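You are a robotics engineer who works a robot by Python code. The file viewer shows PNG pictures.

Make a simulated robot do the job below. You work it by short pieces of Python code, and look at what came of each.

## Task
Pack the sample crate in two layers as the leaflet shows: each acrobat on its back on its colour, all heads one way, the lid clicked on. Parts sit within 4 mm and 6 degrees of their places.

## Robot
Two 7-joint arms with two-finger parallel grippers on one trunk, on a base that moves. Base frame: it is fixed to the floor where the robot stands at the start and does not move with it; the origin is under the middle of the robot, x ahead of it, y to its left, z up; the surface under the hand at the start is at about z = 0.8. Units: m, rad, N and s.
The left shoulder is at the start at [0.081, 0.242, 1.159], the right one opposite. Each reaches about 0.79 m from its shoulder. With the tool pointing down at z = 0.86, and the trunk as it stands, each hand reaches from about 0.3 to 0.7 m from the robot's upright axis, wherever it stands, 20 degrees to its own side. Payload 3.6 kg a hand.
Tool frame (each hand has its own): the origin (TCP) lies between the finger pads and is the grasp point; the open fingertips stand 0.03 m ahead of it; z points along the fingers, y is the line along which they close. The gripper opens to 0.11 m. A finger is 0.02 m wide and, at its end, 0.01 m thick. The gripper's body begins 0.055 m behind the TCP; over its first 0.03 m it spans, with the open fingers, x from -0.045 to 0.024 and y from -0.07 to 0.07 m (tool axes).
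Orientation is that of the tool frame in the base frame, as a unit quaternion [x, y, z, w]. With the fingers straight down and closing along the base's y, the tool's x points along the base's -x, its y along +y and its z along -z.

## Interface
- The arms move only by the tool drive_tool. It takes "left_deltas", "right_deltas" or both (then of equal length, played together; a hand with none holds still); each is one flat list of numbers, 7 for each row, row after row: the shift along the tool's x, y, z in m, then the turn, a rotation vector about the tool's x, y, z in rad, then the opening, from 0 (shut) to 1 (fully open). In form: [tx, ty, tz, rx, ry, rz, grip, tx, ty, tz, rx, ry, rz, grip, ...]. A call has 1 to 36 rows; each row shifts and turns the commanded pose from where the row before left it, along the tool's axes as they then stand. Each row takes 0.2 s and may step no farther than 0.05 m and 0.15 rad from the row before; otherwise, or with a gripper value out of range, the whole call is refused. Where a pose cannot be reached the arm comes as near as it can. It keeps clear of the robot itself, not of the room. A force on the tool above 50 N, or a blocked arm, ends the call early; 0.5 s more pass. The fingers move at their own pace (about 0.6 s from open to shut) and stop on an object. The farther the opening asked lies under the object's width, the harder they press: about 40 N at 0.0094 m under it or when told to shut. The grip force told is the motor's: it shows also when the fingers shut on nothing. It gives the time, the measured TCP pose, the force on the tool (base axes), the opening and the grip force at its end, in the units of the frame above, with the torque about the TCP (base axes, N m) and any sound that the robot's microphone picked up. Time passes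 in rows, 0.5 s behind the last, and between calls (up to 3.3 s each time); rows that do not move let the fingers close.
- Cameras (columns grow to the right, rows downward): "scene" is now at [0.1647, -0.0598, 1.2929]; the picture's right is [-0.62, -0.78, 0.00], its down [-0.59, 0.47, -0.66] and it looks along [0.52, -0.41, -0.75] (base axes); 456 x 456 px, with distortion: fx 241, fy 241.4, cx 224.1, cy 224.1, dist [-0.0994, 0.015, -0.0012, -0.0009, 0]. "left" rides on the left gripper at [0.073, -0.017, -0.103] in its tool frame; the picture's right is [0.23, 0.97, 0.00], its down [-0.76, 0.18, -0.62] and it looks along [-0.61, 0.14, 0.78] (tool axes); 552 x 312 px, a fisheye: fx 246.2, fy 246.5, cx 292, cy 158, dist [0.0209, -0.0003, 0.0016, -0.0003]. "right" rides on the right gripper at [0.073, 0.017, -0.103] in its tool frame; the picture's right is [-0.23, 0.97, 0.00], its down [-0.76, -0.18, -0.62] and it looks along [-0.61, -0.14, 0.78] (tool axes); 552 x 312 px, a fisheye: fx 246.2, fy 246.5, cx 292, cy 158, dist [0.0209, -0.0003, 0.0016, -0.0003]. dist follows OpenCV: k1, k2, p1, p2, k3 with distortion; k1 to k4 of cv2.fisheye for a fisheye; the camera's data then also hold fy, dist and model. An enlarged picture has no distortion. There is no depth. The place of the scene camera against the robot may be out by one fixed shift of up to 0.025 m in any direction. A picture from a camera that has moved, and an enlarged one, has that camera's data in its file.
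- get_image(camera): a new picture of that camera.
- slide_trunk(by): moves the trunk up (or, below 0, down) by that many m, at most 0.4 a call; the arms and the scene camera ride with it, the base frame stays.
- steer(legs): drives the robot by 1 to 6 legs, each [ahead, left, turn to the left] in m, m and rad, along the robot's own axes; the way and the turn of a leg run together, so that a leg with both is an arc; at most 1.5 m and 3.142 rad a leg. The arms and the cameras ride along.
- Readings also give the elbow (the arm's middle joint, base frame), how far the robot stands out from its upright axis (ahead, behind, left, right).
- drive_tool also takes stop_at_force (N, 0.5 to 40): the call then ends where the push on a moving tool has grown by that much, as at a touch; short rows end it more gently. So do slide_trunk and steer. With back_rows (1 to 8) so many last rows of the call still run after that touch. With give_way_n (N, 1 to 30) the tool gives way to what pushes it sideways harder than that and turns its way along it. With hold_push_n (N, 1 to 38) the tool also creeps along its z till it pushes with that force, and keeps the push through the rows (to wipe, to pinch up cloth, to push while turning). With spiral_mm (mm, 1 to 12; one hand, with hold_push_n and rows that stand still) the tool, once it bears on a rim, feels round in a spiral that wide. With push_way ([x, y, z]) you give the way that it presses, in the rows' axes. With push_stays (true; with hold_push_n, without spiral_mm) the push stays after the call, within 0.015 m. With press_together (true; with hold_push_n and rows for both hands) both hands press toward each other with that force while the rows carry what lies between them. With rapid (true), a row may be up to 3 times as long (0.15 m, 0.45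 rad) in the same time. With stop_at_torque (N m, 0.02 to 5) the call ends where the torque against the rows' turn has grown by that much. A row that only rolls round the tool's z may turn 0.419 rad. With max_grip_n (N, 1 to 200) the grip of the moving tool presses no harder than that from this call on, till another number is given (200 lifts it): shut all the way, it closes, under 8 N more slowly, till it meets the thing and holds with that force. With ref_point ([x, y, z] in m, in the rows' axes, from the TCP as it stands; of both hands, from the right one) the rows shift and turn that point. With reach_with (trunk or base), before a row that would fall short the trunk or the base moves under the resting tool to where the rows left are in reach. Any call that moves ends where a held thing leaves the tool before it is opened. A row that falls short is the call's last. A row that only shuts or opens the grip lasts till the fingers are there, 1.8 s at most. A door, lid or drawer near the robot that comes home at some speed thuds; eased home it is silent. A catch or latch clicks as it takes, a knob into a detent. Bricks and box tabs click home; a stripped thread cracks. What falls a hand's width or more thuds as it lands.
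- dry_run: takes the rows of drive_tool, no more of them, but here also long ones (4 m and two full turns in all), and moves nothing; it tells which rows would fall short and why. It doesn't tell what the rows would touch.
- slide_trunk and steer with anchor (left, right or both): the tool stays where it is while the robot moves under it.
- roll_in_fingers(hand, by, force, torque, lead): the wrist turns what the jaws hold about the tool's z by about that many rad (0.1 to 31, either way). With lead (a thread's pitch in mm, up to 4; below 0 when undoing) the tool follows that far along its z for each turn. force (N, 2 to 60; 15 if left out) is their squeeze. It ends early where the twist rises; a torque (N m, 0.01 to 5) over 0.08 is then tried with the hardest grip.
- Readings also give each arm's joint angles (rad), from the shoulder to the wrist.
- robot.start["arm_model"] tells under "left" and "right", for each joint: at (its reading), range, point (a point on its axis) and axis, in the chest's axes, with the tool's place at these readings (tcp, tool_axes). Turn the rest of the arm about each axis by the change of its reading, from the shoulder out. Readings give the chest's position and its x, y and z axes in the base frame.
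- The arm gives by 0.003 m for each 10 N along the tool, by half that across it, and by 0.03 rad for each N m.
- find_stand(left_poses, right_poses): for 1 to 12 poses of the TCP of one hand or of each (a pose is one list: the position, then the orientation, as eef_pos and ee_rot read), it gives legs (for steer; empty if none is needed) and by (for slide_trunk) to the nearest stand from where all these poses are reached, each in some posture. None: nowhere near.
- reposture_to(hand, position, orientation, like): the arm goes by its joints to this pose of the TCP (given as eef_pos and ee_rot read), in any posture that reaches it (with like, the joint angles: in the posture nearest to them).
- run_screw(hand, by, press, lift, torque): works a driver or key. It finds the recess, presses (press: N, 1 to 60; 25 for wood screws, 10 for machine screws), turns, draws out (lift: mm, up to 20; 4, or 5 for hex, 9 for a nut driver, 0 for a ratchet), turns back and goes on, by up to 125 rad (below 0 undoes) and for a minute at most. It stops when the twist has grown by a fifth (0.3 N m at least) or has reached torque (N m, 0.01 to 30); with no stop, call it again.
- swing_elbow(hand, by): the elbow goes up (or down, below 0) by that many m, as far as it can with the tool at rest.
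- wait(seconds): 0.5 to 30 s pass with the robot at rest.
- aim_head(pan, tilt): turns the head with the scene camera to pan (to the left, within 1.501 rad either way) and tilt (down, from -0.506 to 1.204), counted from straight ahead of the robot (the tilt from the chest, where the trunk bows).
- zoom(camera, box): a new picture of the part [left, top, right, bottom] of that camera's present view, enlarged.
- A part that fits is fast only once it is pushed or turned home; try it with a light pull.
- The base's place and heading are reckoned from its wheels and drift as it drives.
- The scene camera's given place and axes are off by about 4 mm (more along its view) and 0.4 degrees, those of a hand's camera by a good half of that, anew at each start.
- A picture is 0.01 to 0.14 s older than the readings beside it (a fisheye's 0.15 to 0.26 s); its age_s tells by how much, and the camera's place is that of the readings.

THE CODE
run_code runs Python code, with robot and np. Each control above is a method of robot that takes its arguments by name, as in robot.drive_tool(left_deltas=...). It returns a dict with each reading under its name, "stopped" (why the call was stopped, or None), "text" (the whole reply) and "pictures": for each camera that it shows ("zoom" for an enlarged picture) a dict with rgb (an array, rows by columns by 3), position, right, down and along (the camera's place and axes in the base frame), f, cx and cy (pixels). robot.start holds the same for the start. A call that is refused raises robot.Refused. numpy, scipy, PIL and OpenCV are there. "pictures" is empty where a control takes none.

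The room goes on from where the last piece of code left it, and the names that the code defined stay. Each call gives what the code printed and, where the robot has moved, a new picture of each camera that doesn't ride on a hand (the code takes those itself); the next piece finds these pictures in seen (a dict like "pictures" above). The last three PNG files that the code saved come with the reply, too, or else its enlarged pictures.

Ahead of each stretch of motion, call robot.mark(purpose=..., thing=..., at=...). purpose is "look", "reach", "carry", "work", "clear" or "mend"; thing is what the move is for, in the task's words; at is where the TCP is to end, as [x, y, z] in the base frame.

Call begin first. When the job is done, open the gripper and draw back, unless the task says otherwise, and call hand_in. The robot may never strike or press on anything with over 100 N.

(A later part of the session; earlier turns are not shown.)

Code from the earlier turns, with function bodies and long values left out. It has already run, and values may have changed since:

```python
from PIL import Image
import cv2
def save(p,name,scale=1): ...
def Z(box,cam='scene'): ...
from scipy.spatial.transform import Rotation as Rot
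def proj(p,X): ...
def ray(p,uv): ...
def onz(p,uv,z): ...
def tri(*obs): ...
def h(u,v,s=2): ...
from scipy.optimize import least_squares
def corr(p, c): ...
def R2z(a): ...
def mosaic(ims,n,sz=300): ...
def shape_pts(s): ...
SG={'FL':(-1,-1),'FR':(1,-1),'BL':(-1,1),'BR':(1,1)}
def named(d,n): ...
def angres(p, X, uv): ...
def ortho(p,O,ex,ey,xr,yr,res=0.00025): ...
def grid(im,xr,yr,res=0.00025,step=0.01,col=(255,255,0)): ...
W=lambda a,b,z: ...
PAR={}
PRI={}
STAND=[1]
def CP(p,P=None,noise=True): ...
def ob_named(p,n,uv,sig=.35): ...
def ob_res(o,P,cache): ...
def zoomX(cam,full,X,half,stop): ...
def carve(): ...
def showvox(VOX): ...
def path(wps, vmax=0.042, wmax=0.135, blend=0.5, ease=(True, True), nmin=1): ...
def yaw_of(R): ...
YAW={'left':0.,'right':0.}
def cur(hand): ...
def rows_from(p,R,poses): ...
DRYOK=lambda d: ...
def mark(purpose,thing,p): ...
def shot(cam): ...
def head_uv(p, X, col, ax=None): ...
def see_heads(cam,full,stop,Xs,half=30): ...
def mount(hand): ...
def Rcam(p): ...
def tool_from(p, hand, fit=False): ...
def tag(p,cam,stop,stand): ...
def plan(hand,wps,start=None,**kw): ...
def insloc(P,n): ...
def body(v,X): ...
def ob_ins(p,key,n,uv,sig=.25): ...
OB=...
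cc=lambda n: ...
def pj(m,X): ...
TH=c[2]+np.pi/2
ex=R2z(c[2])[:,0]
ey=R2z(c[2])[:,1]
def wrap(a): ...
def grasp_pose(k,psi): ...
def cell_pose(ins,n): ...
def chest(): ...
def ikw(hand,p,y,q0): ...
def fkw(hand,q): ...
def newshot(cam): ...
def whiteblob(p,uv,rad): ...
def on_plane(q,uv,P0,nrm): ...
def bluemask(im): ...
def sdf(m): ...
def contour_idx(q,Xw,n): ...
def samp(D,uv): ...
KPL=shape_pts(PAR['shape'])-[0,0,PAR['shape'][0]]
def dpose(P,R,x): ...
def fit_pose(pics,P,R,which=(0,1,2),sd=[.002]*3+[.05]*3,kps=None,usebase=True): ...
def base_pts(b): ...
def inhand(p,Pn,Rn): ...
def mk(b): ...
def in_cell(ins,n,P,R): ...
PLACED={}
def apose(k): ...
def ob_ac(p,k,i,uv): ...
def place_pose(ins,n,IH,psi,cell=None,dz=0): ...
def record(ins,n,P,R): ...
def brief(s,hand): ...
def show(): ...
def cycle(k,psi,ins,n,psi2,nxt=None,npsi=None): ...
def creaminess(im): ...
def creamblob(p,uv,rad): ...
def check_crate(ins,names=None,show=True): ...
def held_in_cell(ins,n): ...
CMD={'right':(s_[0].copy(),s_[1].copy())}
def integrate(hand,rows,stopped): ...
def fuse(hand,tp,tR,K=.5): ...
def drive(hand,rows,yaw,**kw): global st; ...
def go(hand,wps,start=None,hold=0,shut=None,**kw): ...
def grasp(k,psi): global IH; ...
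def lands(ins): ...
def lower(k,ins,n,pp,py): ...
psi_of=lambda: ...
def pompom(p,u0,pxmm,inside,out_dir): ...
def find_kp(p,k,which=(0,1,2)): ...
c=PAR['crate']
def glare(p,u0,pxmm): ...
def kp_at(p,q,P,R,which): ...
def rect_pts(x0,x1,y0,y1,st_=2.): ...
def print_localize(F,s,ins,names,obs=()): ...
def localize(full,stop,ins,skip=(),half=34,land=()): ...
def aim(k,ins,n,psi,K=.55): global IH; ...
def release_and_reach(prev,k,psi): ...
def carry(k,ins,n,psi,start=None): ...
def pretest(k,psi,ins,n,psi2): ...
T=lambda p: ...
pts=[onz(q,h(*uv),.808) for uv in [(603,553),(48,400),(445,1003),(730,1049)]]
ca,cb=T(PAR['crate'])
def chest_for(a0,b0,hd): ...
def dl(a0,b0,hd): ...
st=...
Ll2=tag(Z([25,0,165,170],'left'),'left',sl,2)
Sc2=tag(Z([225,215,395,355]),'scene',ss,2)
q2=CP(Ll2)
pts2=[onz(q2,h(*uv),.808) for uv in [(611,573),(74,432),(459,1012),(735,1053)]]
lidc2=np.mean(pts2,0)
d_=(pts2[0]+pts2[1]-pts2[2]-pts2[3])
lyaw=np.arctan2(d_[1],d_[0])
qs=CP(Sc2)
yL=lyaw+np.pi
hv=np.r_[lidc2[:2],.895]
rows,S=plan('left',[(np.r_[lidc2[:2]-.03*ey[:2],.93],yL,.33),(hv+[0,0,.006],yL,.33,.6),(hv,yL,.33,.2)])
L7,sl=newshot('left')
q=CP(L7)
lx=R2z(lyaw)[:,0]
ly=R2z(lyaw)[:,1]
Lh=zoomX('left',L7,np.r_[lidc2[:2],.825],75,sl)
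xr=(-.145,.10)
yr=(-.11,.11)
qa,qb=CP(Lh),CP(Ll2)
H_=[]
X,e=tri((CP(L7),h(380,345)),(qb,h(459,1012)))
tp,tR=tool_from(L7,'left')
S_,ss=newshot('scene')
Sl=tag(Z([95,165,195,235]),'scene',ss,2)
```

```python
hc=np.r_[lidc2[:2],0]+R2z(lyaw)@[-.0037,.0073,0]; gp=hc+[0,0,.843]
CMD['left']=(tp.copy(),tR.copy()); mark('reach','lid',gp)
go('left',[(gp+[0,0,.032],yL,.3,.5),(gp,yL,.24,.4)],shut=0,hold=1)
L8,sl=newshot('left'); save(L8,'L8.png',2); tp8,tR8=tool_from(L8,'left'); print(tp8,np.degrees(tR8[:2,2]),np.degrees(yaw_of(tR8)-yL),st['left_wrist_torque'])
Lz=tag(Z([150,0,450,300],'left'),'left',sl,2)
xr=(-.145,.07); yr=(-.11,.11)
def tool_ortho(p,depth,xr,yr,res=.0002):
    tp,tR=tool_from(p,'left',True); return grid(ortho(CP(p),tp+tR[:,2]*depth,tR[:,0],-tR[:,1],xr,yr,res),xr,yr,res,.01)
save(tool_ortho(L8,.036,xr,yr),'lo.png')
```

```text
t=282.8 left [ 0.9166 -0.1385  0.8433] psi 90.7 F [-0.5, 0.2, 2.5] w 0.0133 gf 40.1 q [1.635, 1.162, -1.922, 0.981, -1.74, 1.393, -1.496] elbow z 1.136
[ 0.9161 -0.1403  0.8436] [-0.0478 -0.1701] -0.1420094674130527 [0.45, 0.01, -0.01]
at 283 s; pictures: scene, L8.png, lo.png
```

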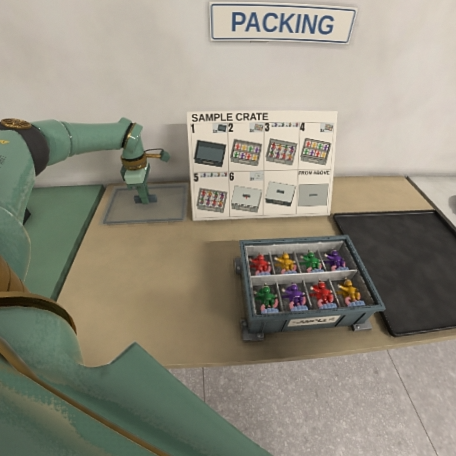

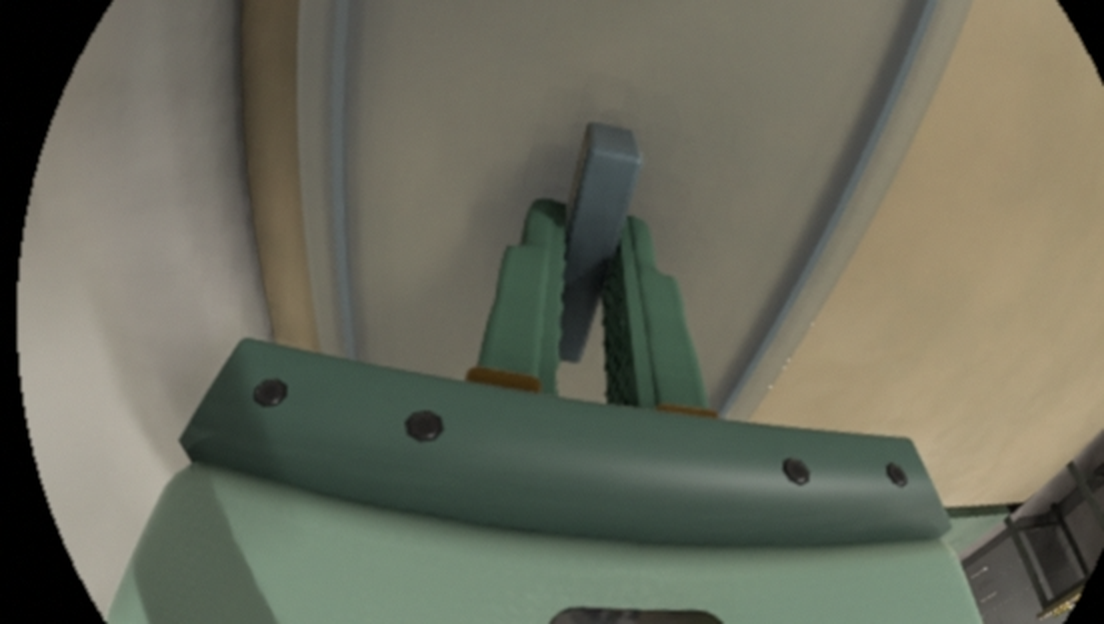

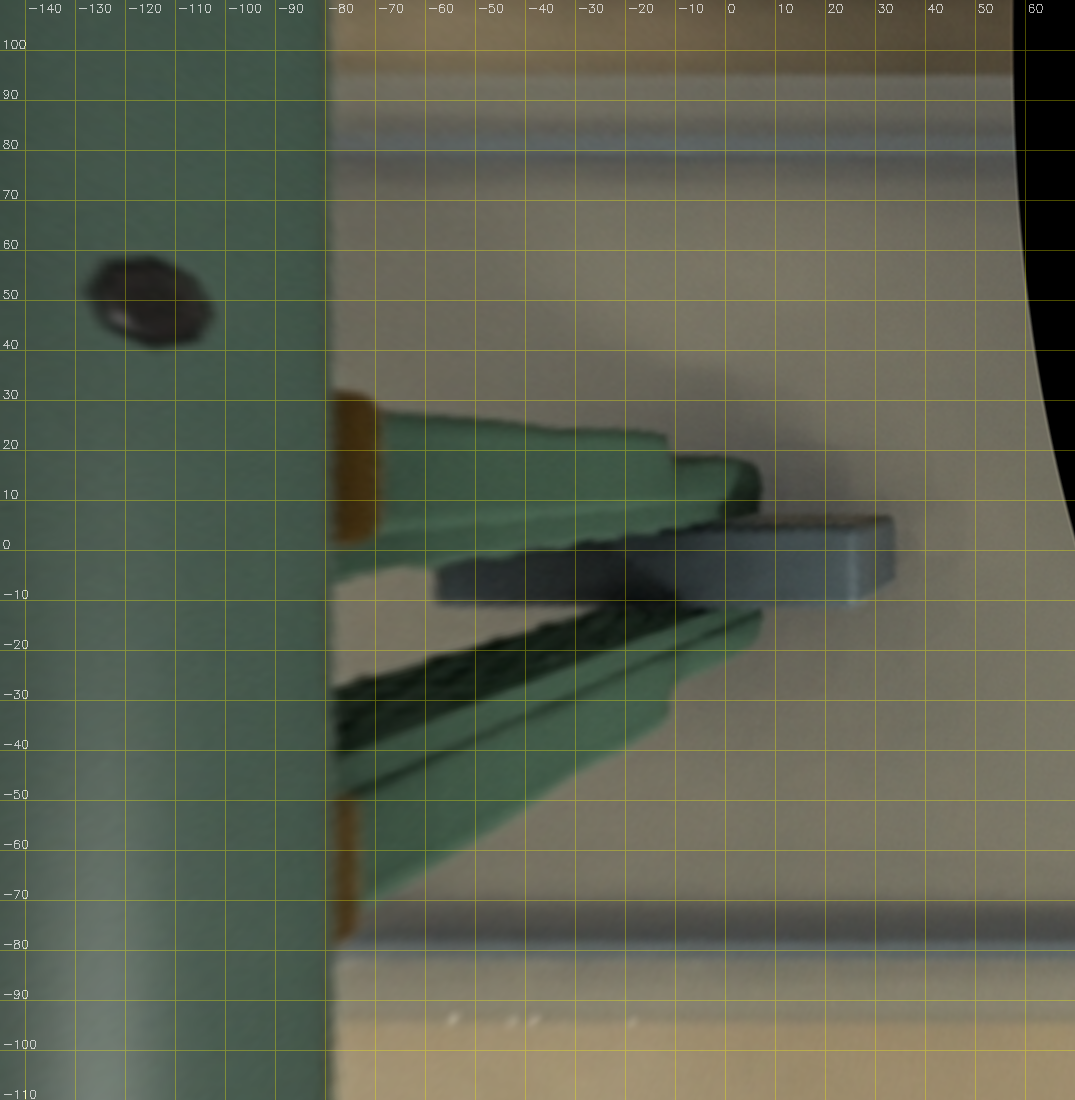

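```python
p0=CMD['left'][0]; a0,b0=T(p0); yC=c[2]+np.pi
hp=W(ca+.0055+.001,cb-.0035,.946); mark('carry','lid',np.r_[hp[:2],.927])
go('left',[(p0+[0,0,.02],yL,0,.4),(W(a0-.003,b0-.015,.885),yL,0,.7),(W(a0,.67,.96),yC,0,.9),(hp+[0,0,.018],yC,0,.9),(hp+[0,0,.003],yC,0,.4),(hp,yC,0,.1)],hold=2); print(st['left_wrist_torque'])
L9,sl=newshot('left'); save(L9,'L9.png',2); S9,ss=newshot('scene')
PAR[S9['stop']]=np.zeros(6); PRI[S9['stop']]=(np.zeros(6),np.array([.004]*3+[.008]*3))
C9={n:zoomX('scene',S9,named(PAR,'cr_'+n)+W(.0075,-.006,.008)-np.r_[R2z(c[2])[:2,:2]@np.array(SG[n])*.008,0],19,ss) for n in SG}
save(mosaic([C9[n]['rgb'] for n in ['BL','BR','FL','FR']],2,684),'cs.png')
```

```text
t=288.6 left [ 0.4431 -0.3771  0.9438] psi 90.0 F [1.4, 0.4, -1.8] w 0.0133 gf 39.6 q [1.84, 0.415, -1.765, 1.759, -2.023, 1.686, -0.07] elbow z 1.1834
[-0.03, 0.01, -0.01]
at 289 s; pictures: scene, L9.png, cs.png
```

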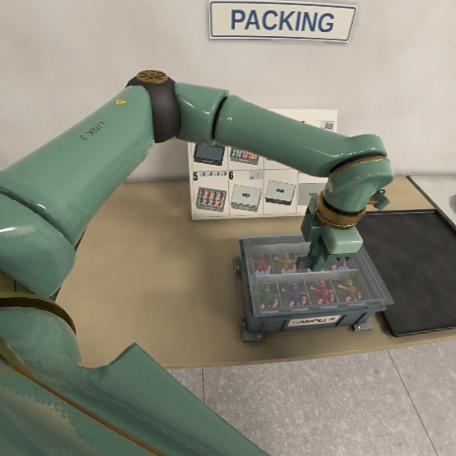

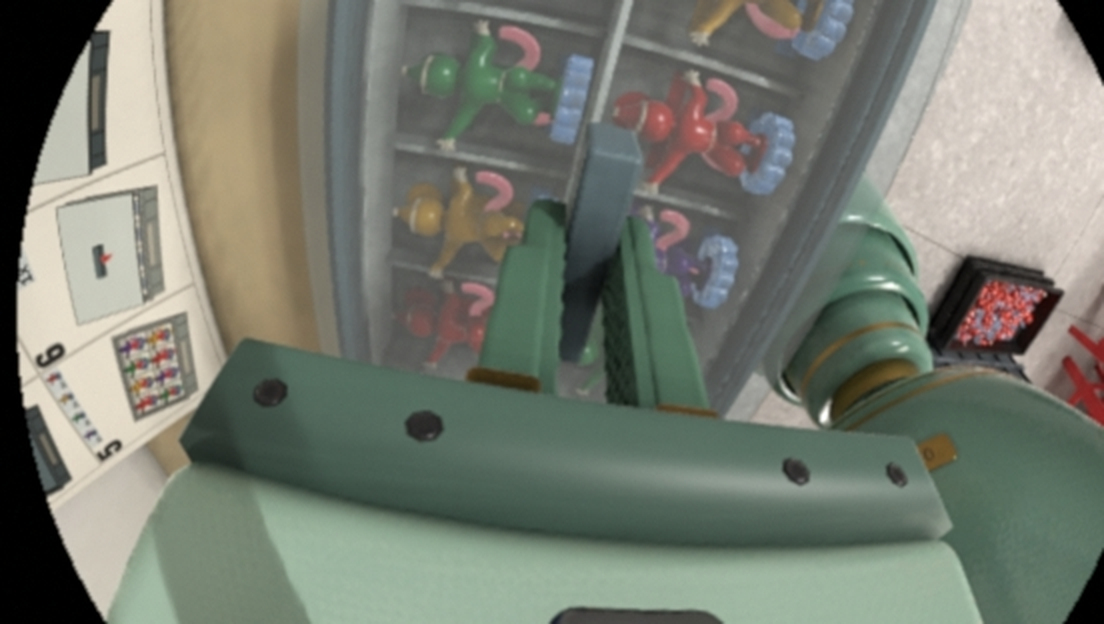

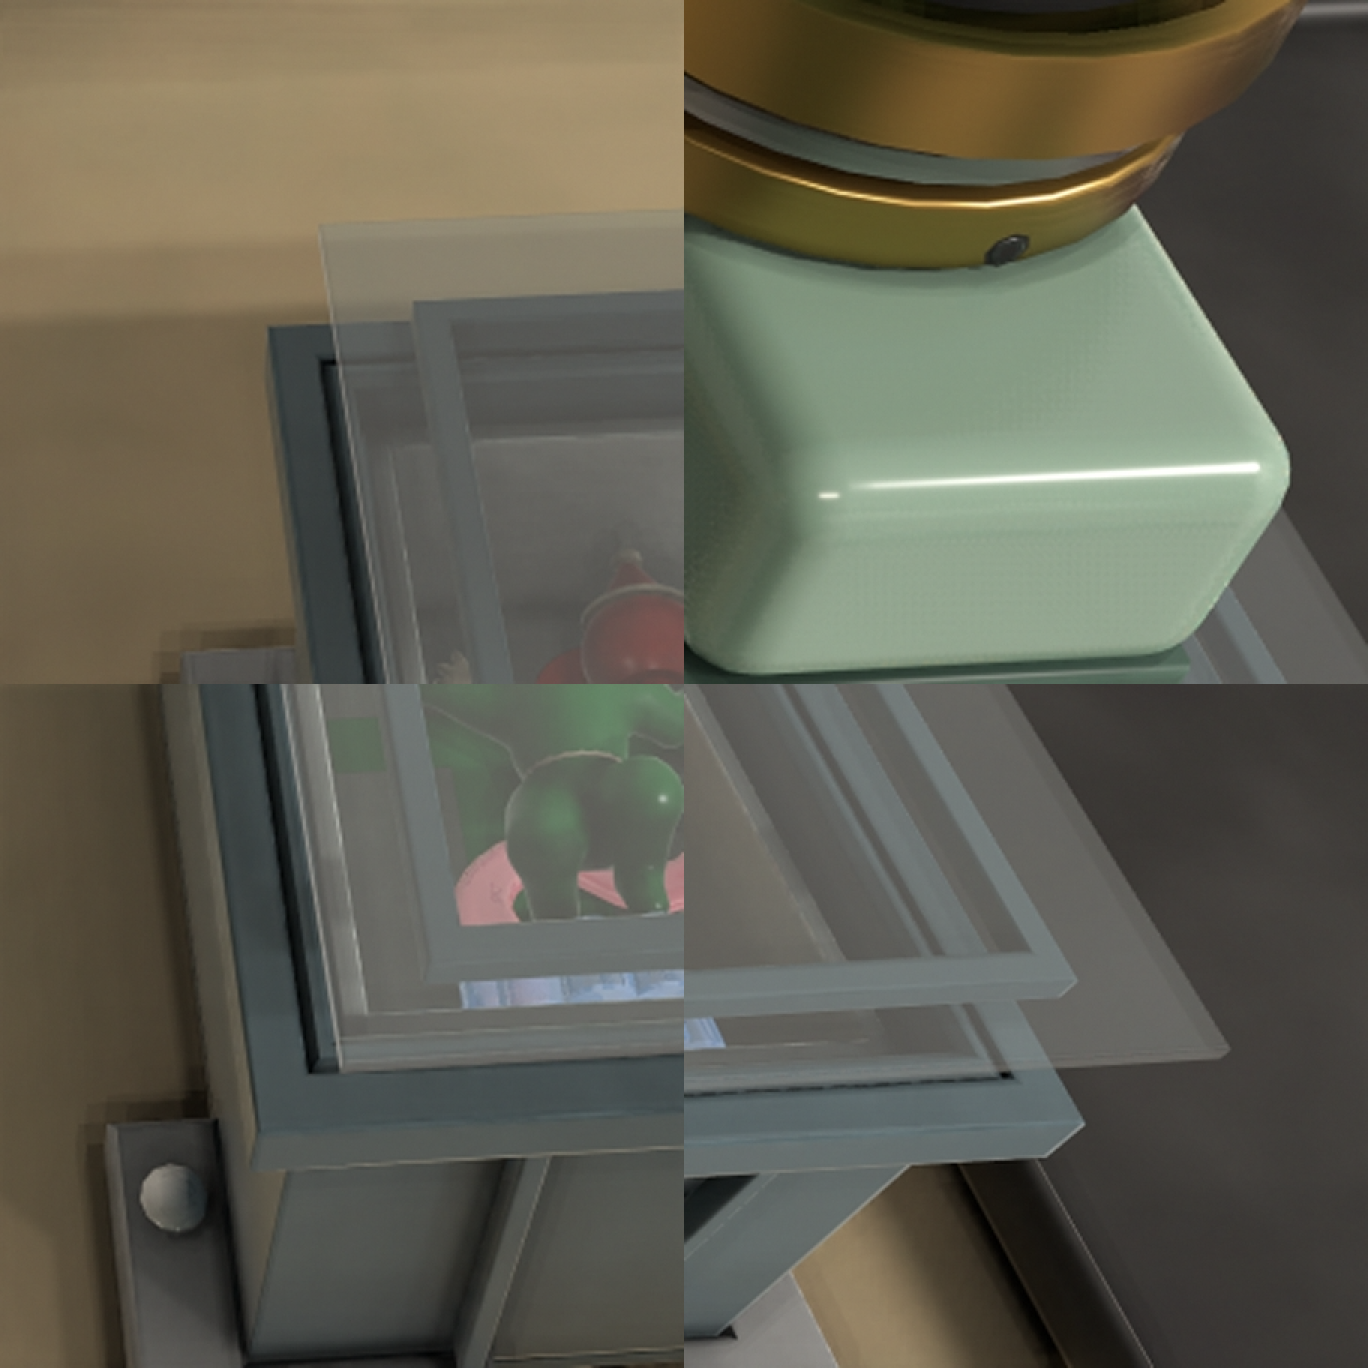

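View /tmp/cs.png

```text
The path /tmp/cs.png does not exist. Please provide a valid path.
```

View /workdir/runs/start0/cs.png

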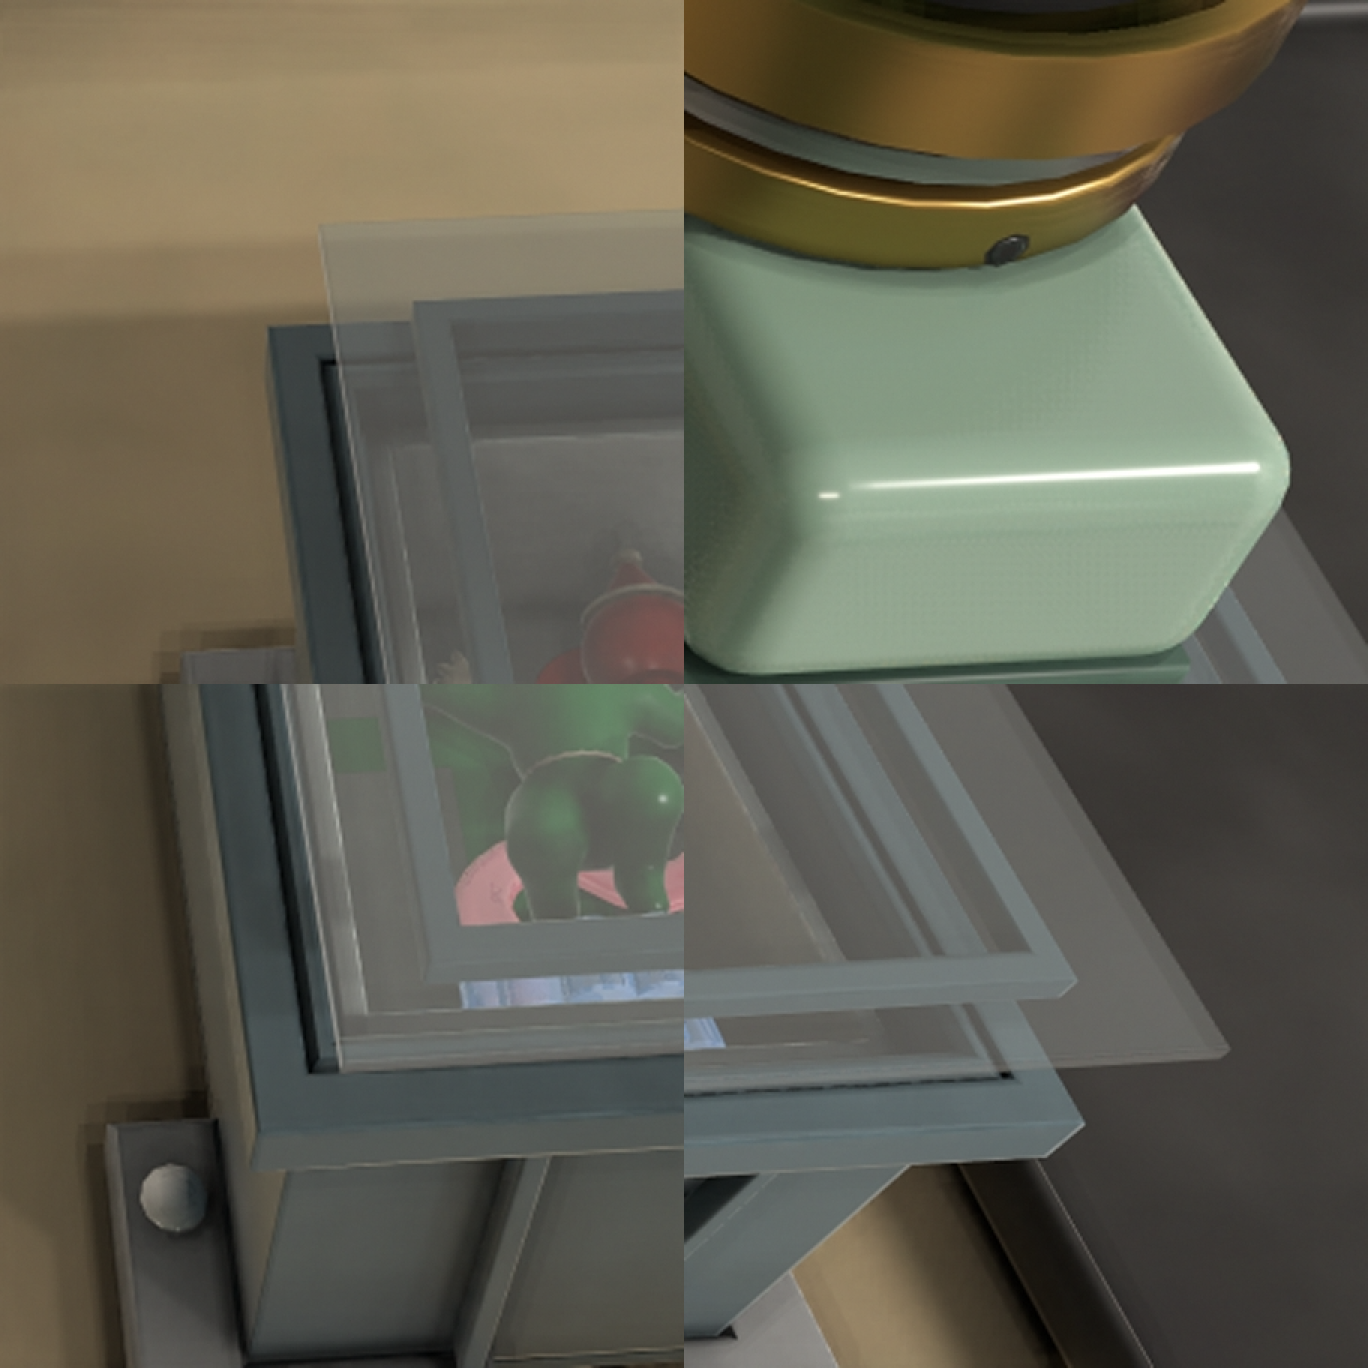

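```python
print(type(C9), ss, sl, PRI[('scene',ss)], PRI.get(('left',sl)), PAR.get('stand2'), PRI.get('stand2'))
print([k for k in PAR if not isinstance(k,tuple)])
print(C9.keys() if isinstance(C9,dict) else len(C9))
save(S9,'s9.png',2); save(L9,'l9.png',2)
print(PAR['left'],PAR['scene'])
```

```text
<class 'dict'> 118 117 (array([0., 0., 0., 0., 0., 0.]), array([0.004, 0.004, 0.004, 0.008, 0.008, 0.008])) (array([0., 0., 0., 0., 0., 0.]), array([0.0018, 0.0018, 0.0018, 0.0006, 0.0006, 0.0006])) None None
['left', 'right', 'scene', 'crate', 'ins', 'scr', 'shape', 'gf', 'stand0', 'h1', 'i1', 'p_i1b2', 'dzi1', 'p_i1f1', 'p_i1f2', 'p_i1f0', 'p_i1f3', 'p_i1b3', 'p_i1b1', 'p_i1b0', 's2', 'h2', 'i2', 'p_i2b3', 'dzi2', 'p_i2f3', 'p_i2b1', 'p_i2f0', 'p_i2f2', 'p_i2b2', 'p_i2f1', 'p_i2b0']
dict_keys(['FL', 'FR', 'BL', 'BR'])
[-0.0064 -0.0016  0.0026  0.0001 -0.0009  0.0024] [ 0.0034  0.0033 -0.0013 -0.0072  0.0075 -0.0159]
at 289 s; pictures: s9.png, l9.png
```

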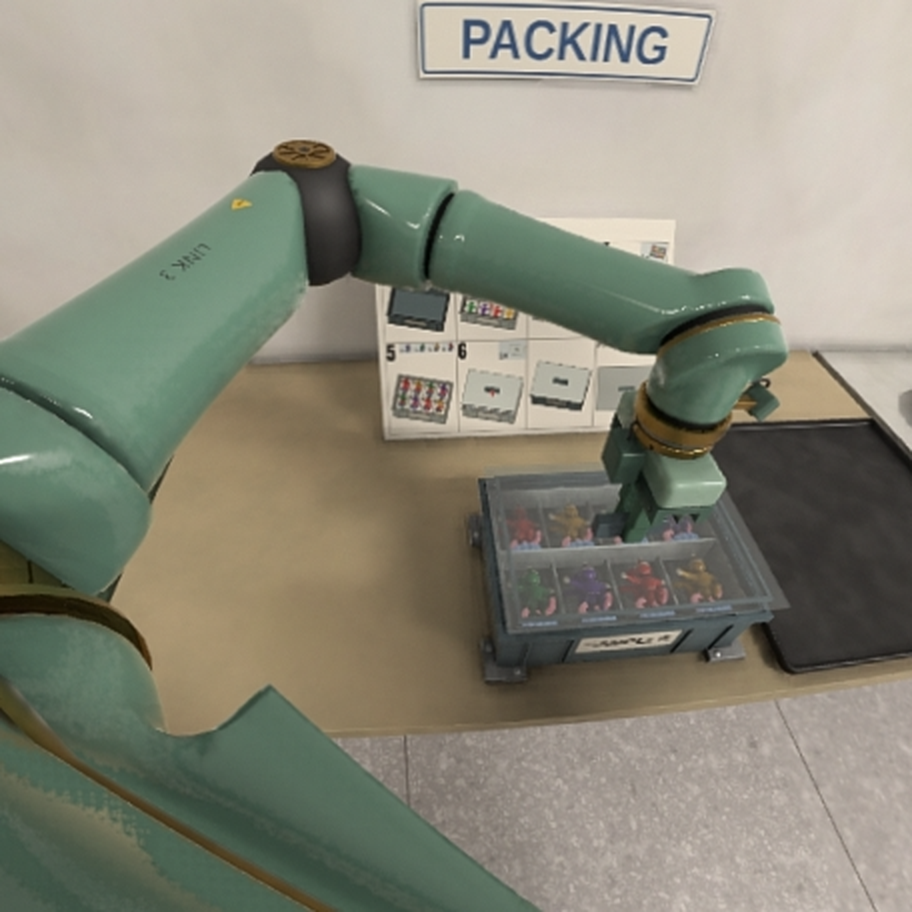

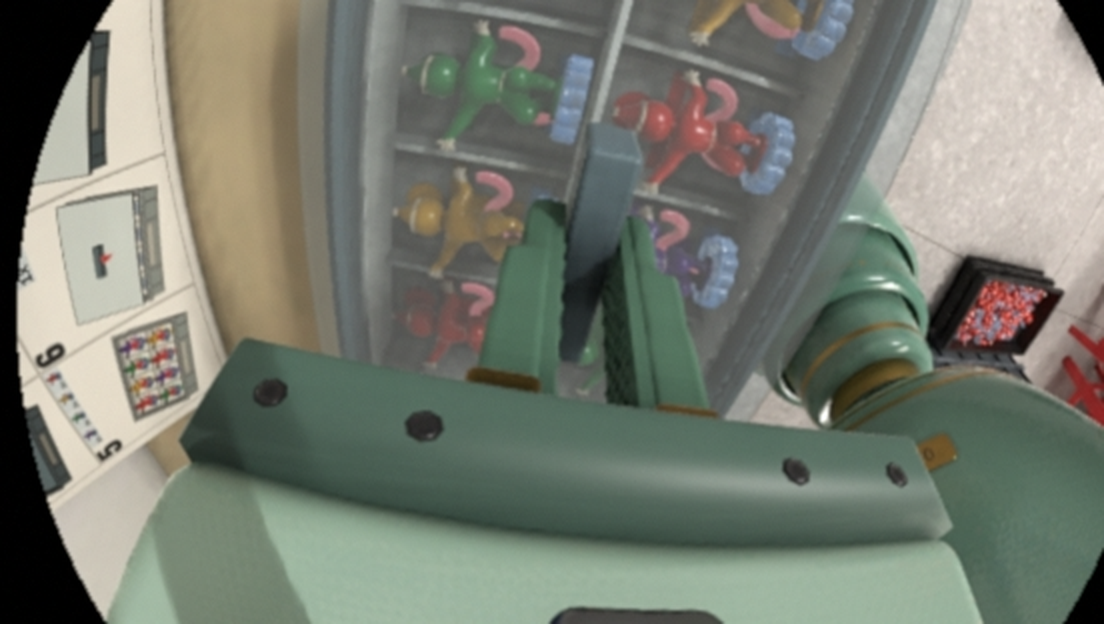

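```python
def crop(p,u,v,r=40,s=6,gain=2.2):
    im=p['rgb'].astype(float); x0=int(u-r); y0=int(v-r); 
    pad=cv2.copyMakeBorder(im,100,100,100,100,cv2.BORDER_REPLICATE)[y0+100:y0+100+2*r,x0+100:x0+100+2*r]
    m=pad.mean(); o=np.clip((pad-m)*gain+128,0,255).astype(np.uint8)
    o=cv2.resize(o,None,fx=s,fy=s,interpolation=cv2.INTER_CUBIC)
    for k in range(0,2*r):
        if (x0+k)%10==0: cv2.line(o,(int((k+.5)*s),0),(int((k+.5)*s),8),(255,255,0),1); cv2.putText(o,str(x0+k),(int((k+.5)*s)+2,20),0,.4,(255,255,0))
        if (y0+k)%10==0: cv2.line(o,(0,int((k+.5)*s)),(8,int((k+.5)*s)),(255,255,0),1); cv2.putText(o,str(y0+k),(10,int((k+.5)*s)+4),0,.4,(255,255,0))
    print('crop origin',x0,y0); return o
ims=[crop(C9['BL'],230,190,64,5),crop(C9['FL'],225,250,80,4),crop(C9['FR'],305,250,80,4)]
Image.fromarray(np.hstack(ims[:2])).save('a.png'); Image.fromarray(ims[2]).save('b.png')
```

```text
crop origin 166 126
crop origin 145 170
crop origin 225 170
at 289 s; pictures: a.png, b.png
```

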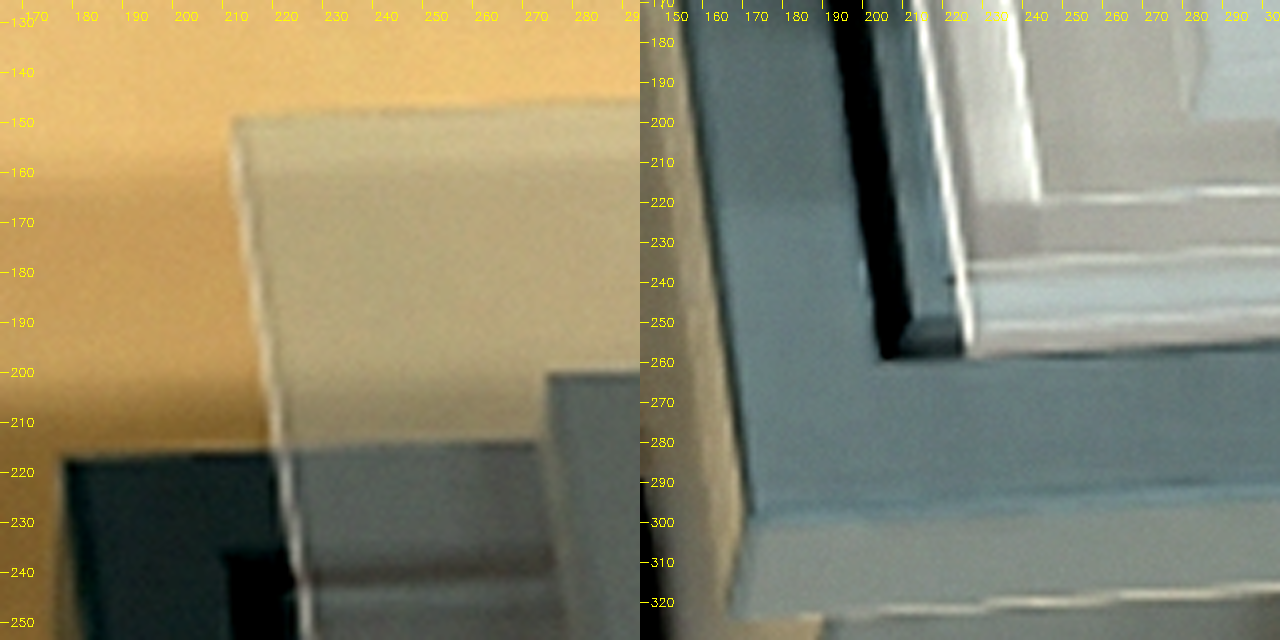

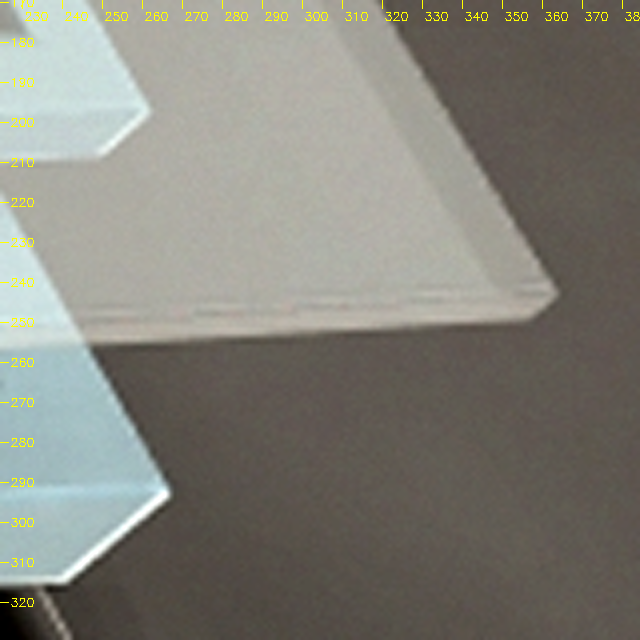

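```python
print(PLACED, PAR['ins'], PAR['i2'], PAR['scr'], STAND, L9['stand'], S9['stand'])
LZ=[tag(Z(b,'left'),'left',sl,STAND[0]) for b in ([140,0,250,110],[140,80,250,190],[380,0,490,110],[320,100,430,210])]
Image.fromarray(mosaic([z['rgb'] for z in LZ],2,624)).save('a.png'); print(LZ[0]['rgb'].shape)
```

```text
{('i1', 'b2'): 'p_i1b2', ('i1', 'f1'): 'p_i1f1', ('i1', 'f2'): 'p_i1f2', ('i1', 'f0'): 'p_i1f0', ('i1', 'f3'): 'p_i1f3', ('i1', 'b3'): 'p_i1b3', ('i1', 'b1'): 'p_i1b1', ('i1', 'b0'): 'p_i1b0', ('i2', 'b3'): 'p_i2b3', ('i2', 'f3'): 'p_i2f3', ('i2', 'b1'): 'p_i2b1', ('i2', 'f0'): 'p_i2f0', ('i2', 'f2'): 'p_i2f2', ('i2', 'b2'): 'p_i2b2', ('i2', 'f1'): 'p_i2f1', ('i2', 'b0'): 'p_i2b0'} [ 0.5859 -0.0929 -1.56    0.2374  0.1641  0.8778  0.8044  0.0588 -0.0172  0.0636  0.843 ] [ 0.4504 -0.3722  0.8813  0.0004 -0.0001 -1.9773] [ 0.32   -0.4323  0.8125  0.4038 -0.2362  0.8126] [2] 2 2
(552, 552, 3)
at 289 s; pictures: a.png
```

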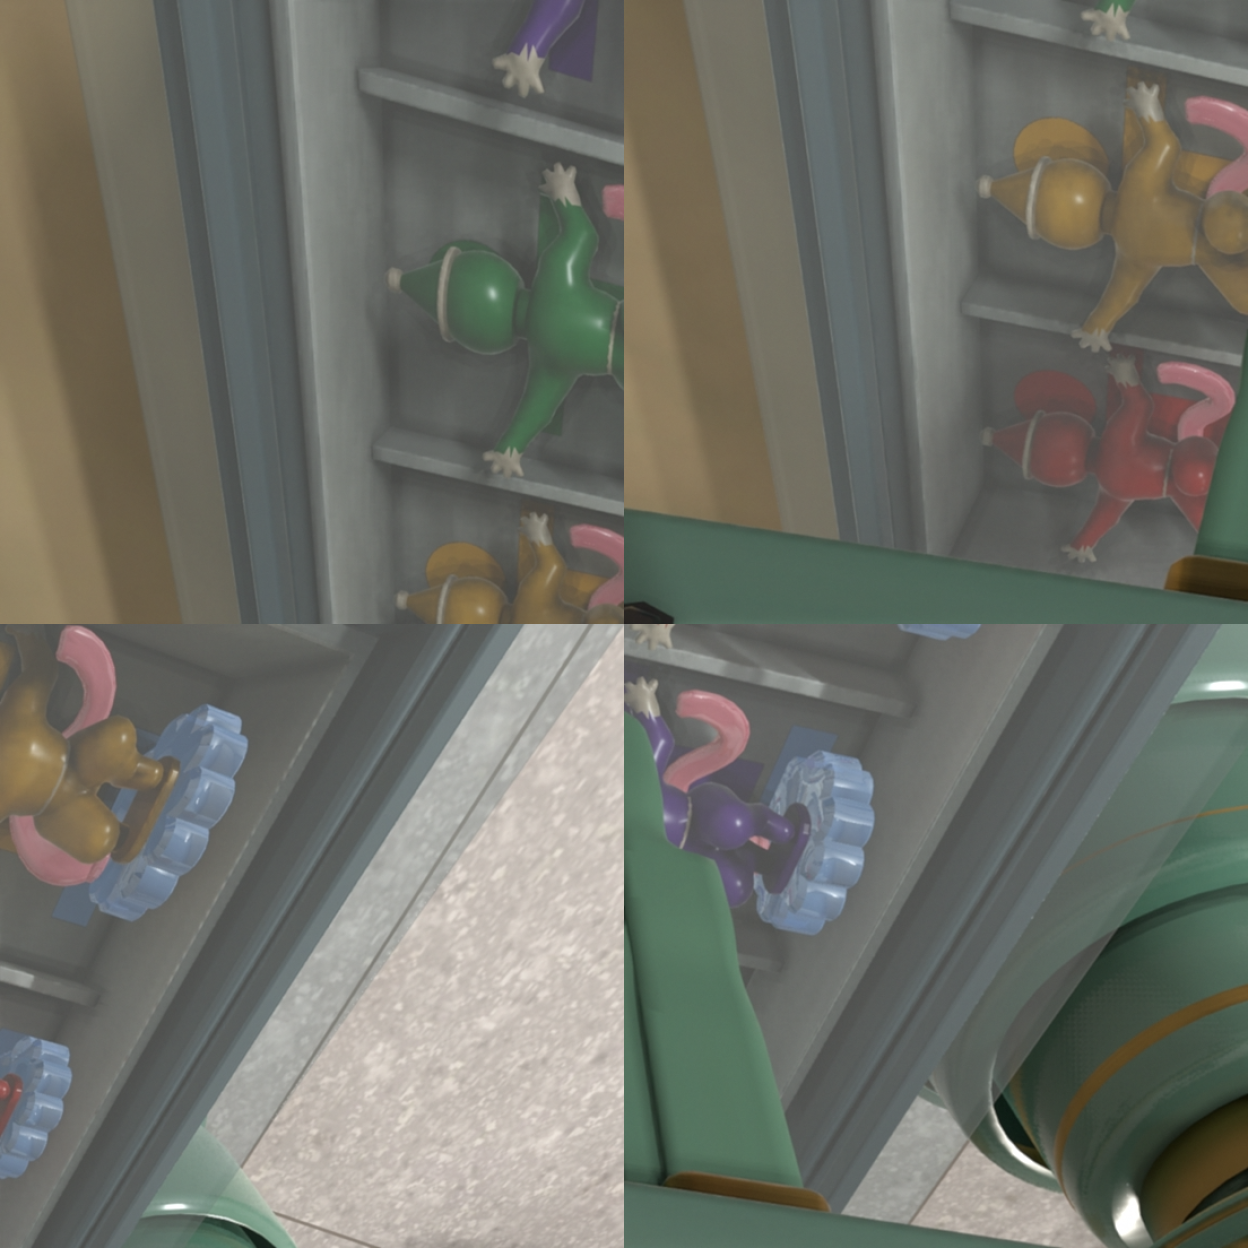

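```python
s_=624/552
print(KPL, shape_pts(PAR['shape']))
hand_obs=[(0,'b2',0,394,279),(0,'b2','R',560,184),(0,'b2','L',505,462),(0,'b3','L',521,69),(0,'b1',0,402,600),(0,'b1','R',537,528),
 (1,'b1',0,985-624,186),(1,'b1','R',1144-624,99),(1,'b1','L',1094-624,339),(1,'b0',0,987-624,437),(1,'b0','R',1125-624,370),(1,'b0','L',1081-624,553),(3,'f1','R',644-624,693-624)]
sp=shape_pts(PAR['shape']); iR=1 if sp[1][0]>0 else 2; iL=3-iR
print(PAR['p_i2b2'],PAR['crate'][2],iR)
n0=len(OB)
for t,n,k,u,v in hand_obs: ob_ac(LZ[t],PLACED['i2',n],{0:0,'R':iR,'L':iL}[k],h(u,v,s_))
ob_named(C9['BL'],'cr_BL',(178.1,217.7),.2); ob_named(C9['FL'],'cr_FL',(172,298.5),.2); ob_named(C9['FR'],'cr_FR',(267,292.8),.2)
ob_named(C9['FL'],'cr_scrL',h(173,1196-684,1.5),.6)
NEW=OB[n0:]; del OB[n0:]
for o in NEW: print(o[5], (angres(CP(o[0]),o[2](PAR),o[1])).round(1))
```

```text
[[ 0.      0.      0.    ]
 [-0.0257 -0.02    0.0044]
 [ 0.0183 -0.026  -0.0064]] [[ 0.      0.      0.8243]
 [-0.0257 -0.02    0.8288]
 [ 0.0183 -0.0259  0.818 ]]
[ 0.5046 -0.4315 -1.9349] -1.9761956051815224 2
('p_i2b2', 0) [-4.4  2.4]
('p_i2b2', 2) [-4.7  2.1]
('p_i2b2', 1) [-4.   1.9]
('p_i2b3', 1) [-4.5  2.9]
('p_i2b1', 0) [-4.1  1.7]
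('p_i2b1', 2) [-4.7  1.4]
('p_i2b1', 0) [-4.   1.9]
('p_i2b1', 2) [-4.2  1.8]
('p_i2b1', 1) [-3.5  1.4]
('p_i2b0', 0) [-3.7  1.7]
('p_i2b0', 2) [-4.5  1.3]
('p_i2b0', 1) [-3.7  1.3]
('p_i2f1', 2) [-5.2  1.8]
cr_BL [-7.9 -3.9]
cr_FL [-7.1 -5.2]
cr_FR [-10.5  -6.6]
cr_scrL [20.9 19.5]
at 289 s; pictures: none, as the robot has not moved
```

```python
NEW=[o for o in NEW if o[5]!='cr_scrL']
c=PAR['crate']; Rc=R2z(c[2]); Oc=np.array([c[0],c[1],c[5]])
def lidpt(v,X): return Oc+Rc@(v[:3]+Rot.from_rotvec(v[3:6]).as_matrix()@np.asarray(X,float))
# dims d: plate L,W,t, plug L,W,depth ; lid origin = plate underside centre
def lp(d,n):
    s=SG[n[:2]]; k=n[2:]
    return {'pt':[s[0]*d[0]/2,s[1]*d[1]/2,d[2]],'pb':[s[0]*d[0]/2,s[1]*d[1]/2,0],'gt':[s[0]*d[3]/2,s[1]*d[4]/2,0],'gb':[s[0]*d[3]/2,s[1]*d[4]/2,-d[5]]}[k]
PTS=[(C9['BL'],'BLpt',(213.1,149.3),.2),(C9['BL'],'BLgt',(274.9,200.5),.15),(C9['FL'],'FLpb',(226,258.8),.25),(C9['FR'],'FRpt',(364,242.8),.15),(C9['FR'],'FRpb',(357.8,249),.25),(C9['FR'],'FRgt',(262.3,196.5),.15),(C9['FR'],'FRgb',(249.5,208.5),.2),(C9['FL'],'FLgb',h(427,982-684,1.5),.4)]
LNS=[(LZ[0],('BLpt','BRpt'),h(65,2,s_)),(LZ[0],('BLpt','BRpt'),h(184,622,s_)),(LZ[1],('BLpt','BRpt'),h(686-624,2,s_)),(LZ[1],('BLpt','BRpt'),h(781-624,526,s_)),
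     (LZ[2],('FLpt','FRpt'),h(622,632-624,s_)),(LZ[2],('FLpt','FRpt'),h(243,1165-624,s_)),
     (LZ[0],('BLgt','BRgt'),h(154,2,s_)),(LZ[0],('BLgt','BRgt'),h(242,622,s_)),(LZ[2],('FLgt','FRgt'),h(520,626-624,s_)),(LZ[2],('FLgt','FRgt'),h(130,1245-624,s_))]
def fitlid(NEW,PTS,LNS,Lp,Sp,tie=1.,show=True,z0=.016):
    kl,ks=Lp['stop'],Sp['stop']
    d0=np.array([.261,.187,.003,.238,.164,.005])
    def un(x):
        P=dict(PAR); P[kl]=x[:6]; P[ks]=x[6:12]; return P,x[12:18],x[18:24]
    def toolrel(P,v,d):
        q=corr(Lp,P[kl]); mp,mR=mount('left'); R=Rcam(q)@mR.T; tp=q['position']-R@mp
        Rl=Rc@Rot.from_rotvec(v[3:6]).as_matrix()
        return R.T@(lidpt(v,[0,0,d[2]])-tp),Rot.from_matrix(R.T@Rl@np.diag([1,-1,-1])).as_rotvec(),tp,R
    def f(x,split=False):
        P,v,d=un(x); c_={}; r=[np.concatenate([ob_res(o,P,c_) for o in NEW])]
        r.append(np.concatenate([angres(CP(p,P),lidpt(v,lp(d,n)),np.array(uv))/sg for p,n,uv,sg in PTS]))
        e=[]
        for p,(a,b),uv in LNS:
            q=CP(p,P); A=lidpt(v,lp(d,a)); B=lidpt(v,lp(d,b)); n=np.cross(A-q['position'],B-q['position']); n/=np.linalg.norm(n); e.append(ray(q,uv)@n*246/.3)
        r.append(np.array(e))
        t,w,_,_=toolrel(P,v,d)
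        r.append(np.r_[(t-[-.001,0,.0345])/[.0007,.0004,.0008],w/np.radians([.4,.7,.4])]*tie)
        r.append(np.r_[x[:6]/[.005,.005,.005,.01,.01,.01],x[6:12]/[.005,.005,.005,.01,.01,.01],(d-d0)/[.001,.001,.001,.002,.002,.002]])
        return r if split else np.concatenate(r)
    x0=np.r_[np.zeros(12),0,0,z0,0,0,0,d0]; s=least_squares(f,x0,x_scale=.001,loss='soft_l1'); P,v,d=un(s.x)
    sd=np.sqrt(np.diag(np.linalg.pinv(s.jac.T@s.jac)))
    if show:
        for r in f(s.x,True): print(r.round(1))
    t,w,tp,R=toolrel(P,v,d)
    print('lid-crate mm',(v[:3]*1000).round(1),'+-',(sd[12:15]*1000).round(1),'deg',np.degrees(v[3:]).round(2),'+-',np.degrees(sd[15:18]).round(2)); print('dims',(d*1000).round(1)); print('in tool',(t*1000).round(1),np.degrees(w).round(2),'tool',tp,'stops',(s.x[:12]*1000).round(1))
    return P,v,d
print(SG, Rc, ex, ey)
P_,v_,d_=fitlid(NEW,PTS,LNS,L9,S9)
_=fitlid(NEW,PTS,LNS,L9,S9,tie=.1,show=False)
```

```text
{'FL': (-1, -1), 'FR': (1, -1), 'BL': (-1, 1), 'BR': (1, 1)} [[-0.3944  0.9189  0.    ]
 [-0.9189 -0.3944  0.    ]
 [ 0.      0.      1.    ]] [-0.3947 -0.9188  0.    ] [ 0.9188 -0.3947  0.    ]
[-0.5  0.1 -0.3 -0.4  0.3 -0.2 -0.1  0.6 -0.3 -0.2 -0.8 -0.7  0.   0.3 -0.  -0.1  0.9 -0.2  0.2  0.7 -0.8 -0.3  0.1  0.2 -0.7  0.6  0.2  0.3 -0.   0.2  0.2
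  0.1]
[-1.4  0.9  0.8 -2.5  0.1 -0.1 -0.2 -0.3 -1.3  0.   0.4  0.1  0.1 -0.1 -0.2  0.5]
[ 0.6  0.9  1.1 -1.6  0.7 -0.6 -9.  -9.4 -4.5  1.7]
[ 1.9 -0.3 -0.  -0.9 -0.2 -0.5]
[ 0.5  0.2 -0.6 -0.5  0.2  0.2  0.5 -0.7 -0.9 -0.6 -0.2  0.4  0.2  1.3 -0.5  0.9  1.9 -0.3]
lid-crate mm [ 5.8 -0.5 17.2] +- [0.3 0.3 0.6] deg [-0.25  0.14  0.35] +- [0.3  0.22 0.1 ]
dims [261.2 188.3   2.5 239.8 167.8   4.5]
in tool [ 0.4 -0.1 34.5] [-0.36 -0.13 -0.19] tool [ 0.4468 -0.3763  0.9443] stops [ 2.6  0.8 -3.  -4.6  1.8  1.5  2.6 -3.6 -4.4 -5.8 -2.2  3.9]
lid-crate mm [ 6.  -0.  16.5] +- [0.4 0.6 0.9] deg [-0.72  0.18  0.32] +- [0.55 0.25 0.11]
dims [261.2 189.2   2.4 239.8 168.6   4.5]
in tool [ 0.7 -0.7 35.2] [-0.98 -0.23 -0.19] tool [ 0.4467 -0.3761  0.9441] stops [ 4.2 -1.3 -4.1 -4.2  2.   1.8  1.1 -4.3 -3.9 -5.4 -2.9  3.9]
at 289 s; pictures: none, as the robot has not moved
```

```python
P_,v_,d_=fitlid(NEW,PTS,LNS[:6],L9,S9)
_=fitlid(NEW,PTS,LNS[:6],L9,S9,tie=.1,show=False)
def overlay(p,P,v,d,s=1.3,dots=True):
    im=cv2.resize(p['rgb'],None,fx=s,fy=s,interpolation=cv2.INTER_CUBIC); q=CP(p,P); order=['FL','FR','BR','BL','FL']
    def poly(Xs,col):
        for A,B in zip(Xs[:-1],Xs[1:]):
            X=A+np.linspace(0,1,70)[:,None]*(B-A); ok=(X-q['position'])@q['along']>.01
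            for u in (proj(q,X[ok])+.5)*s-.5:
                if np.abs(u).max()<3000: cv2.circle(im,(int(round(u[0])),int(round(u[1]))),1,col,-1)
    poly([named(P,'cr_'+n) for n in order],(255,0,0))
    poly([Oc+Rc@[SG[n][0]*.1205,SG[n][1]*.083,0] for n in order],(255,128,0))
    poly([lidpt(v,lp(d,n+'pt')) for n in order],(0,255,0)); poly([lidpt(v,lp(d,n+'gt')) for n in order],(0,255,255)); poly([lidpt(v,lp(d,n+'gb')) for n in order],(0,0,255))
    return im
Image.fromarray(mosaic([overlay(z,P_,v_,d_) for z in LZ],2,700)).save('a.png')
Image.fromarray(mosaic([overlay(C9[k],P_,v_,d_,1.5) for k in('BL','BR','FL','FR')],2,684)).save('b.png')
```

```text
[-0.3  0.2 -0.2 -0.3  0.4 -0.1  0.1  0.7 -0.3 -0.3 -0.7 -0.7  0.1  0.3  0.  -0.1  0.9 -0.3  0.1  0.4 -0.9 -0.4  0.  -0.  -0.8  0.7 -0.1  0.1  0.2  0.2  0.2
  0.1]
[-0.4  0.2  0.6 -0.3  0.   0.1  0.2 -0.2 -1.9  0.8  0.3 -0.2 -0.1 -0.3 -1.   0.1]
[-0.3  0.3  0.5 -1.9  0.  -0.2]
[ 1.9  0.2 -0.1 -0.3  0.  -0.1]
[ 0.2  0.4 -0.7 -0.5  0.1  0.1  0.6 -0.5 -1.  -0.6 -0.2  0.4  0.3  0.9 -0.1  1.1  1.4 -0.2]
lid-crate mm [ 5.9 -0.7 17. ] +- [0.3 0.3 0.5] deg [-0.07  0.09  0.29] +- [0.28 0.2  0.09]
dims [261.3 187.9   2.9 240.3 166.9   4.5]
in tool [ 0.3  0.1 34.4] [-0.11  0.01 -0.06] tool [ 0.4468 -0.3766  0.9444] stops [ 0.8  2.1 -3.6 -4.8  1.4  1.3  2.9 -2.6 -4.8 -6.3 -1.9  4.1]
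lid-crate mm [ 6.  -0.6 16.9] +- [0.3 0.4 0.6] deg [-0.03  0.14  0.31] +- [0.4  0.21 0.1 ]
dims [261.4 187.7   2.9 240.5 166.8   4.5]
in tool [ 0.6  0.1 34.3] [-0.1  -0.03 -0.08] tool [ 0.4469 -0.3765  0.9441] stops [ 0.7  1.7 -3.8 -4.9  1.3  1.5  2.6 -2.7 -4.6 -6.2 -2.1  4.1]
at 289 s; pictures: a.png, b.png
```

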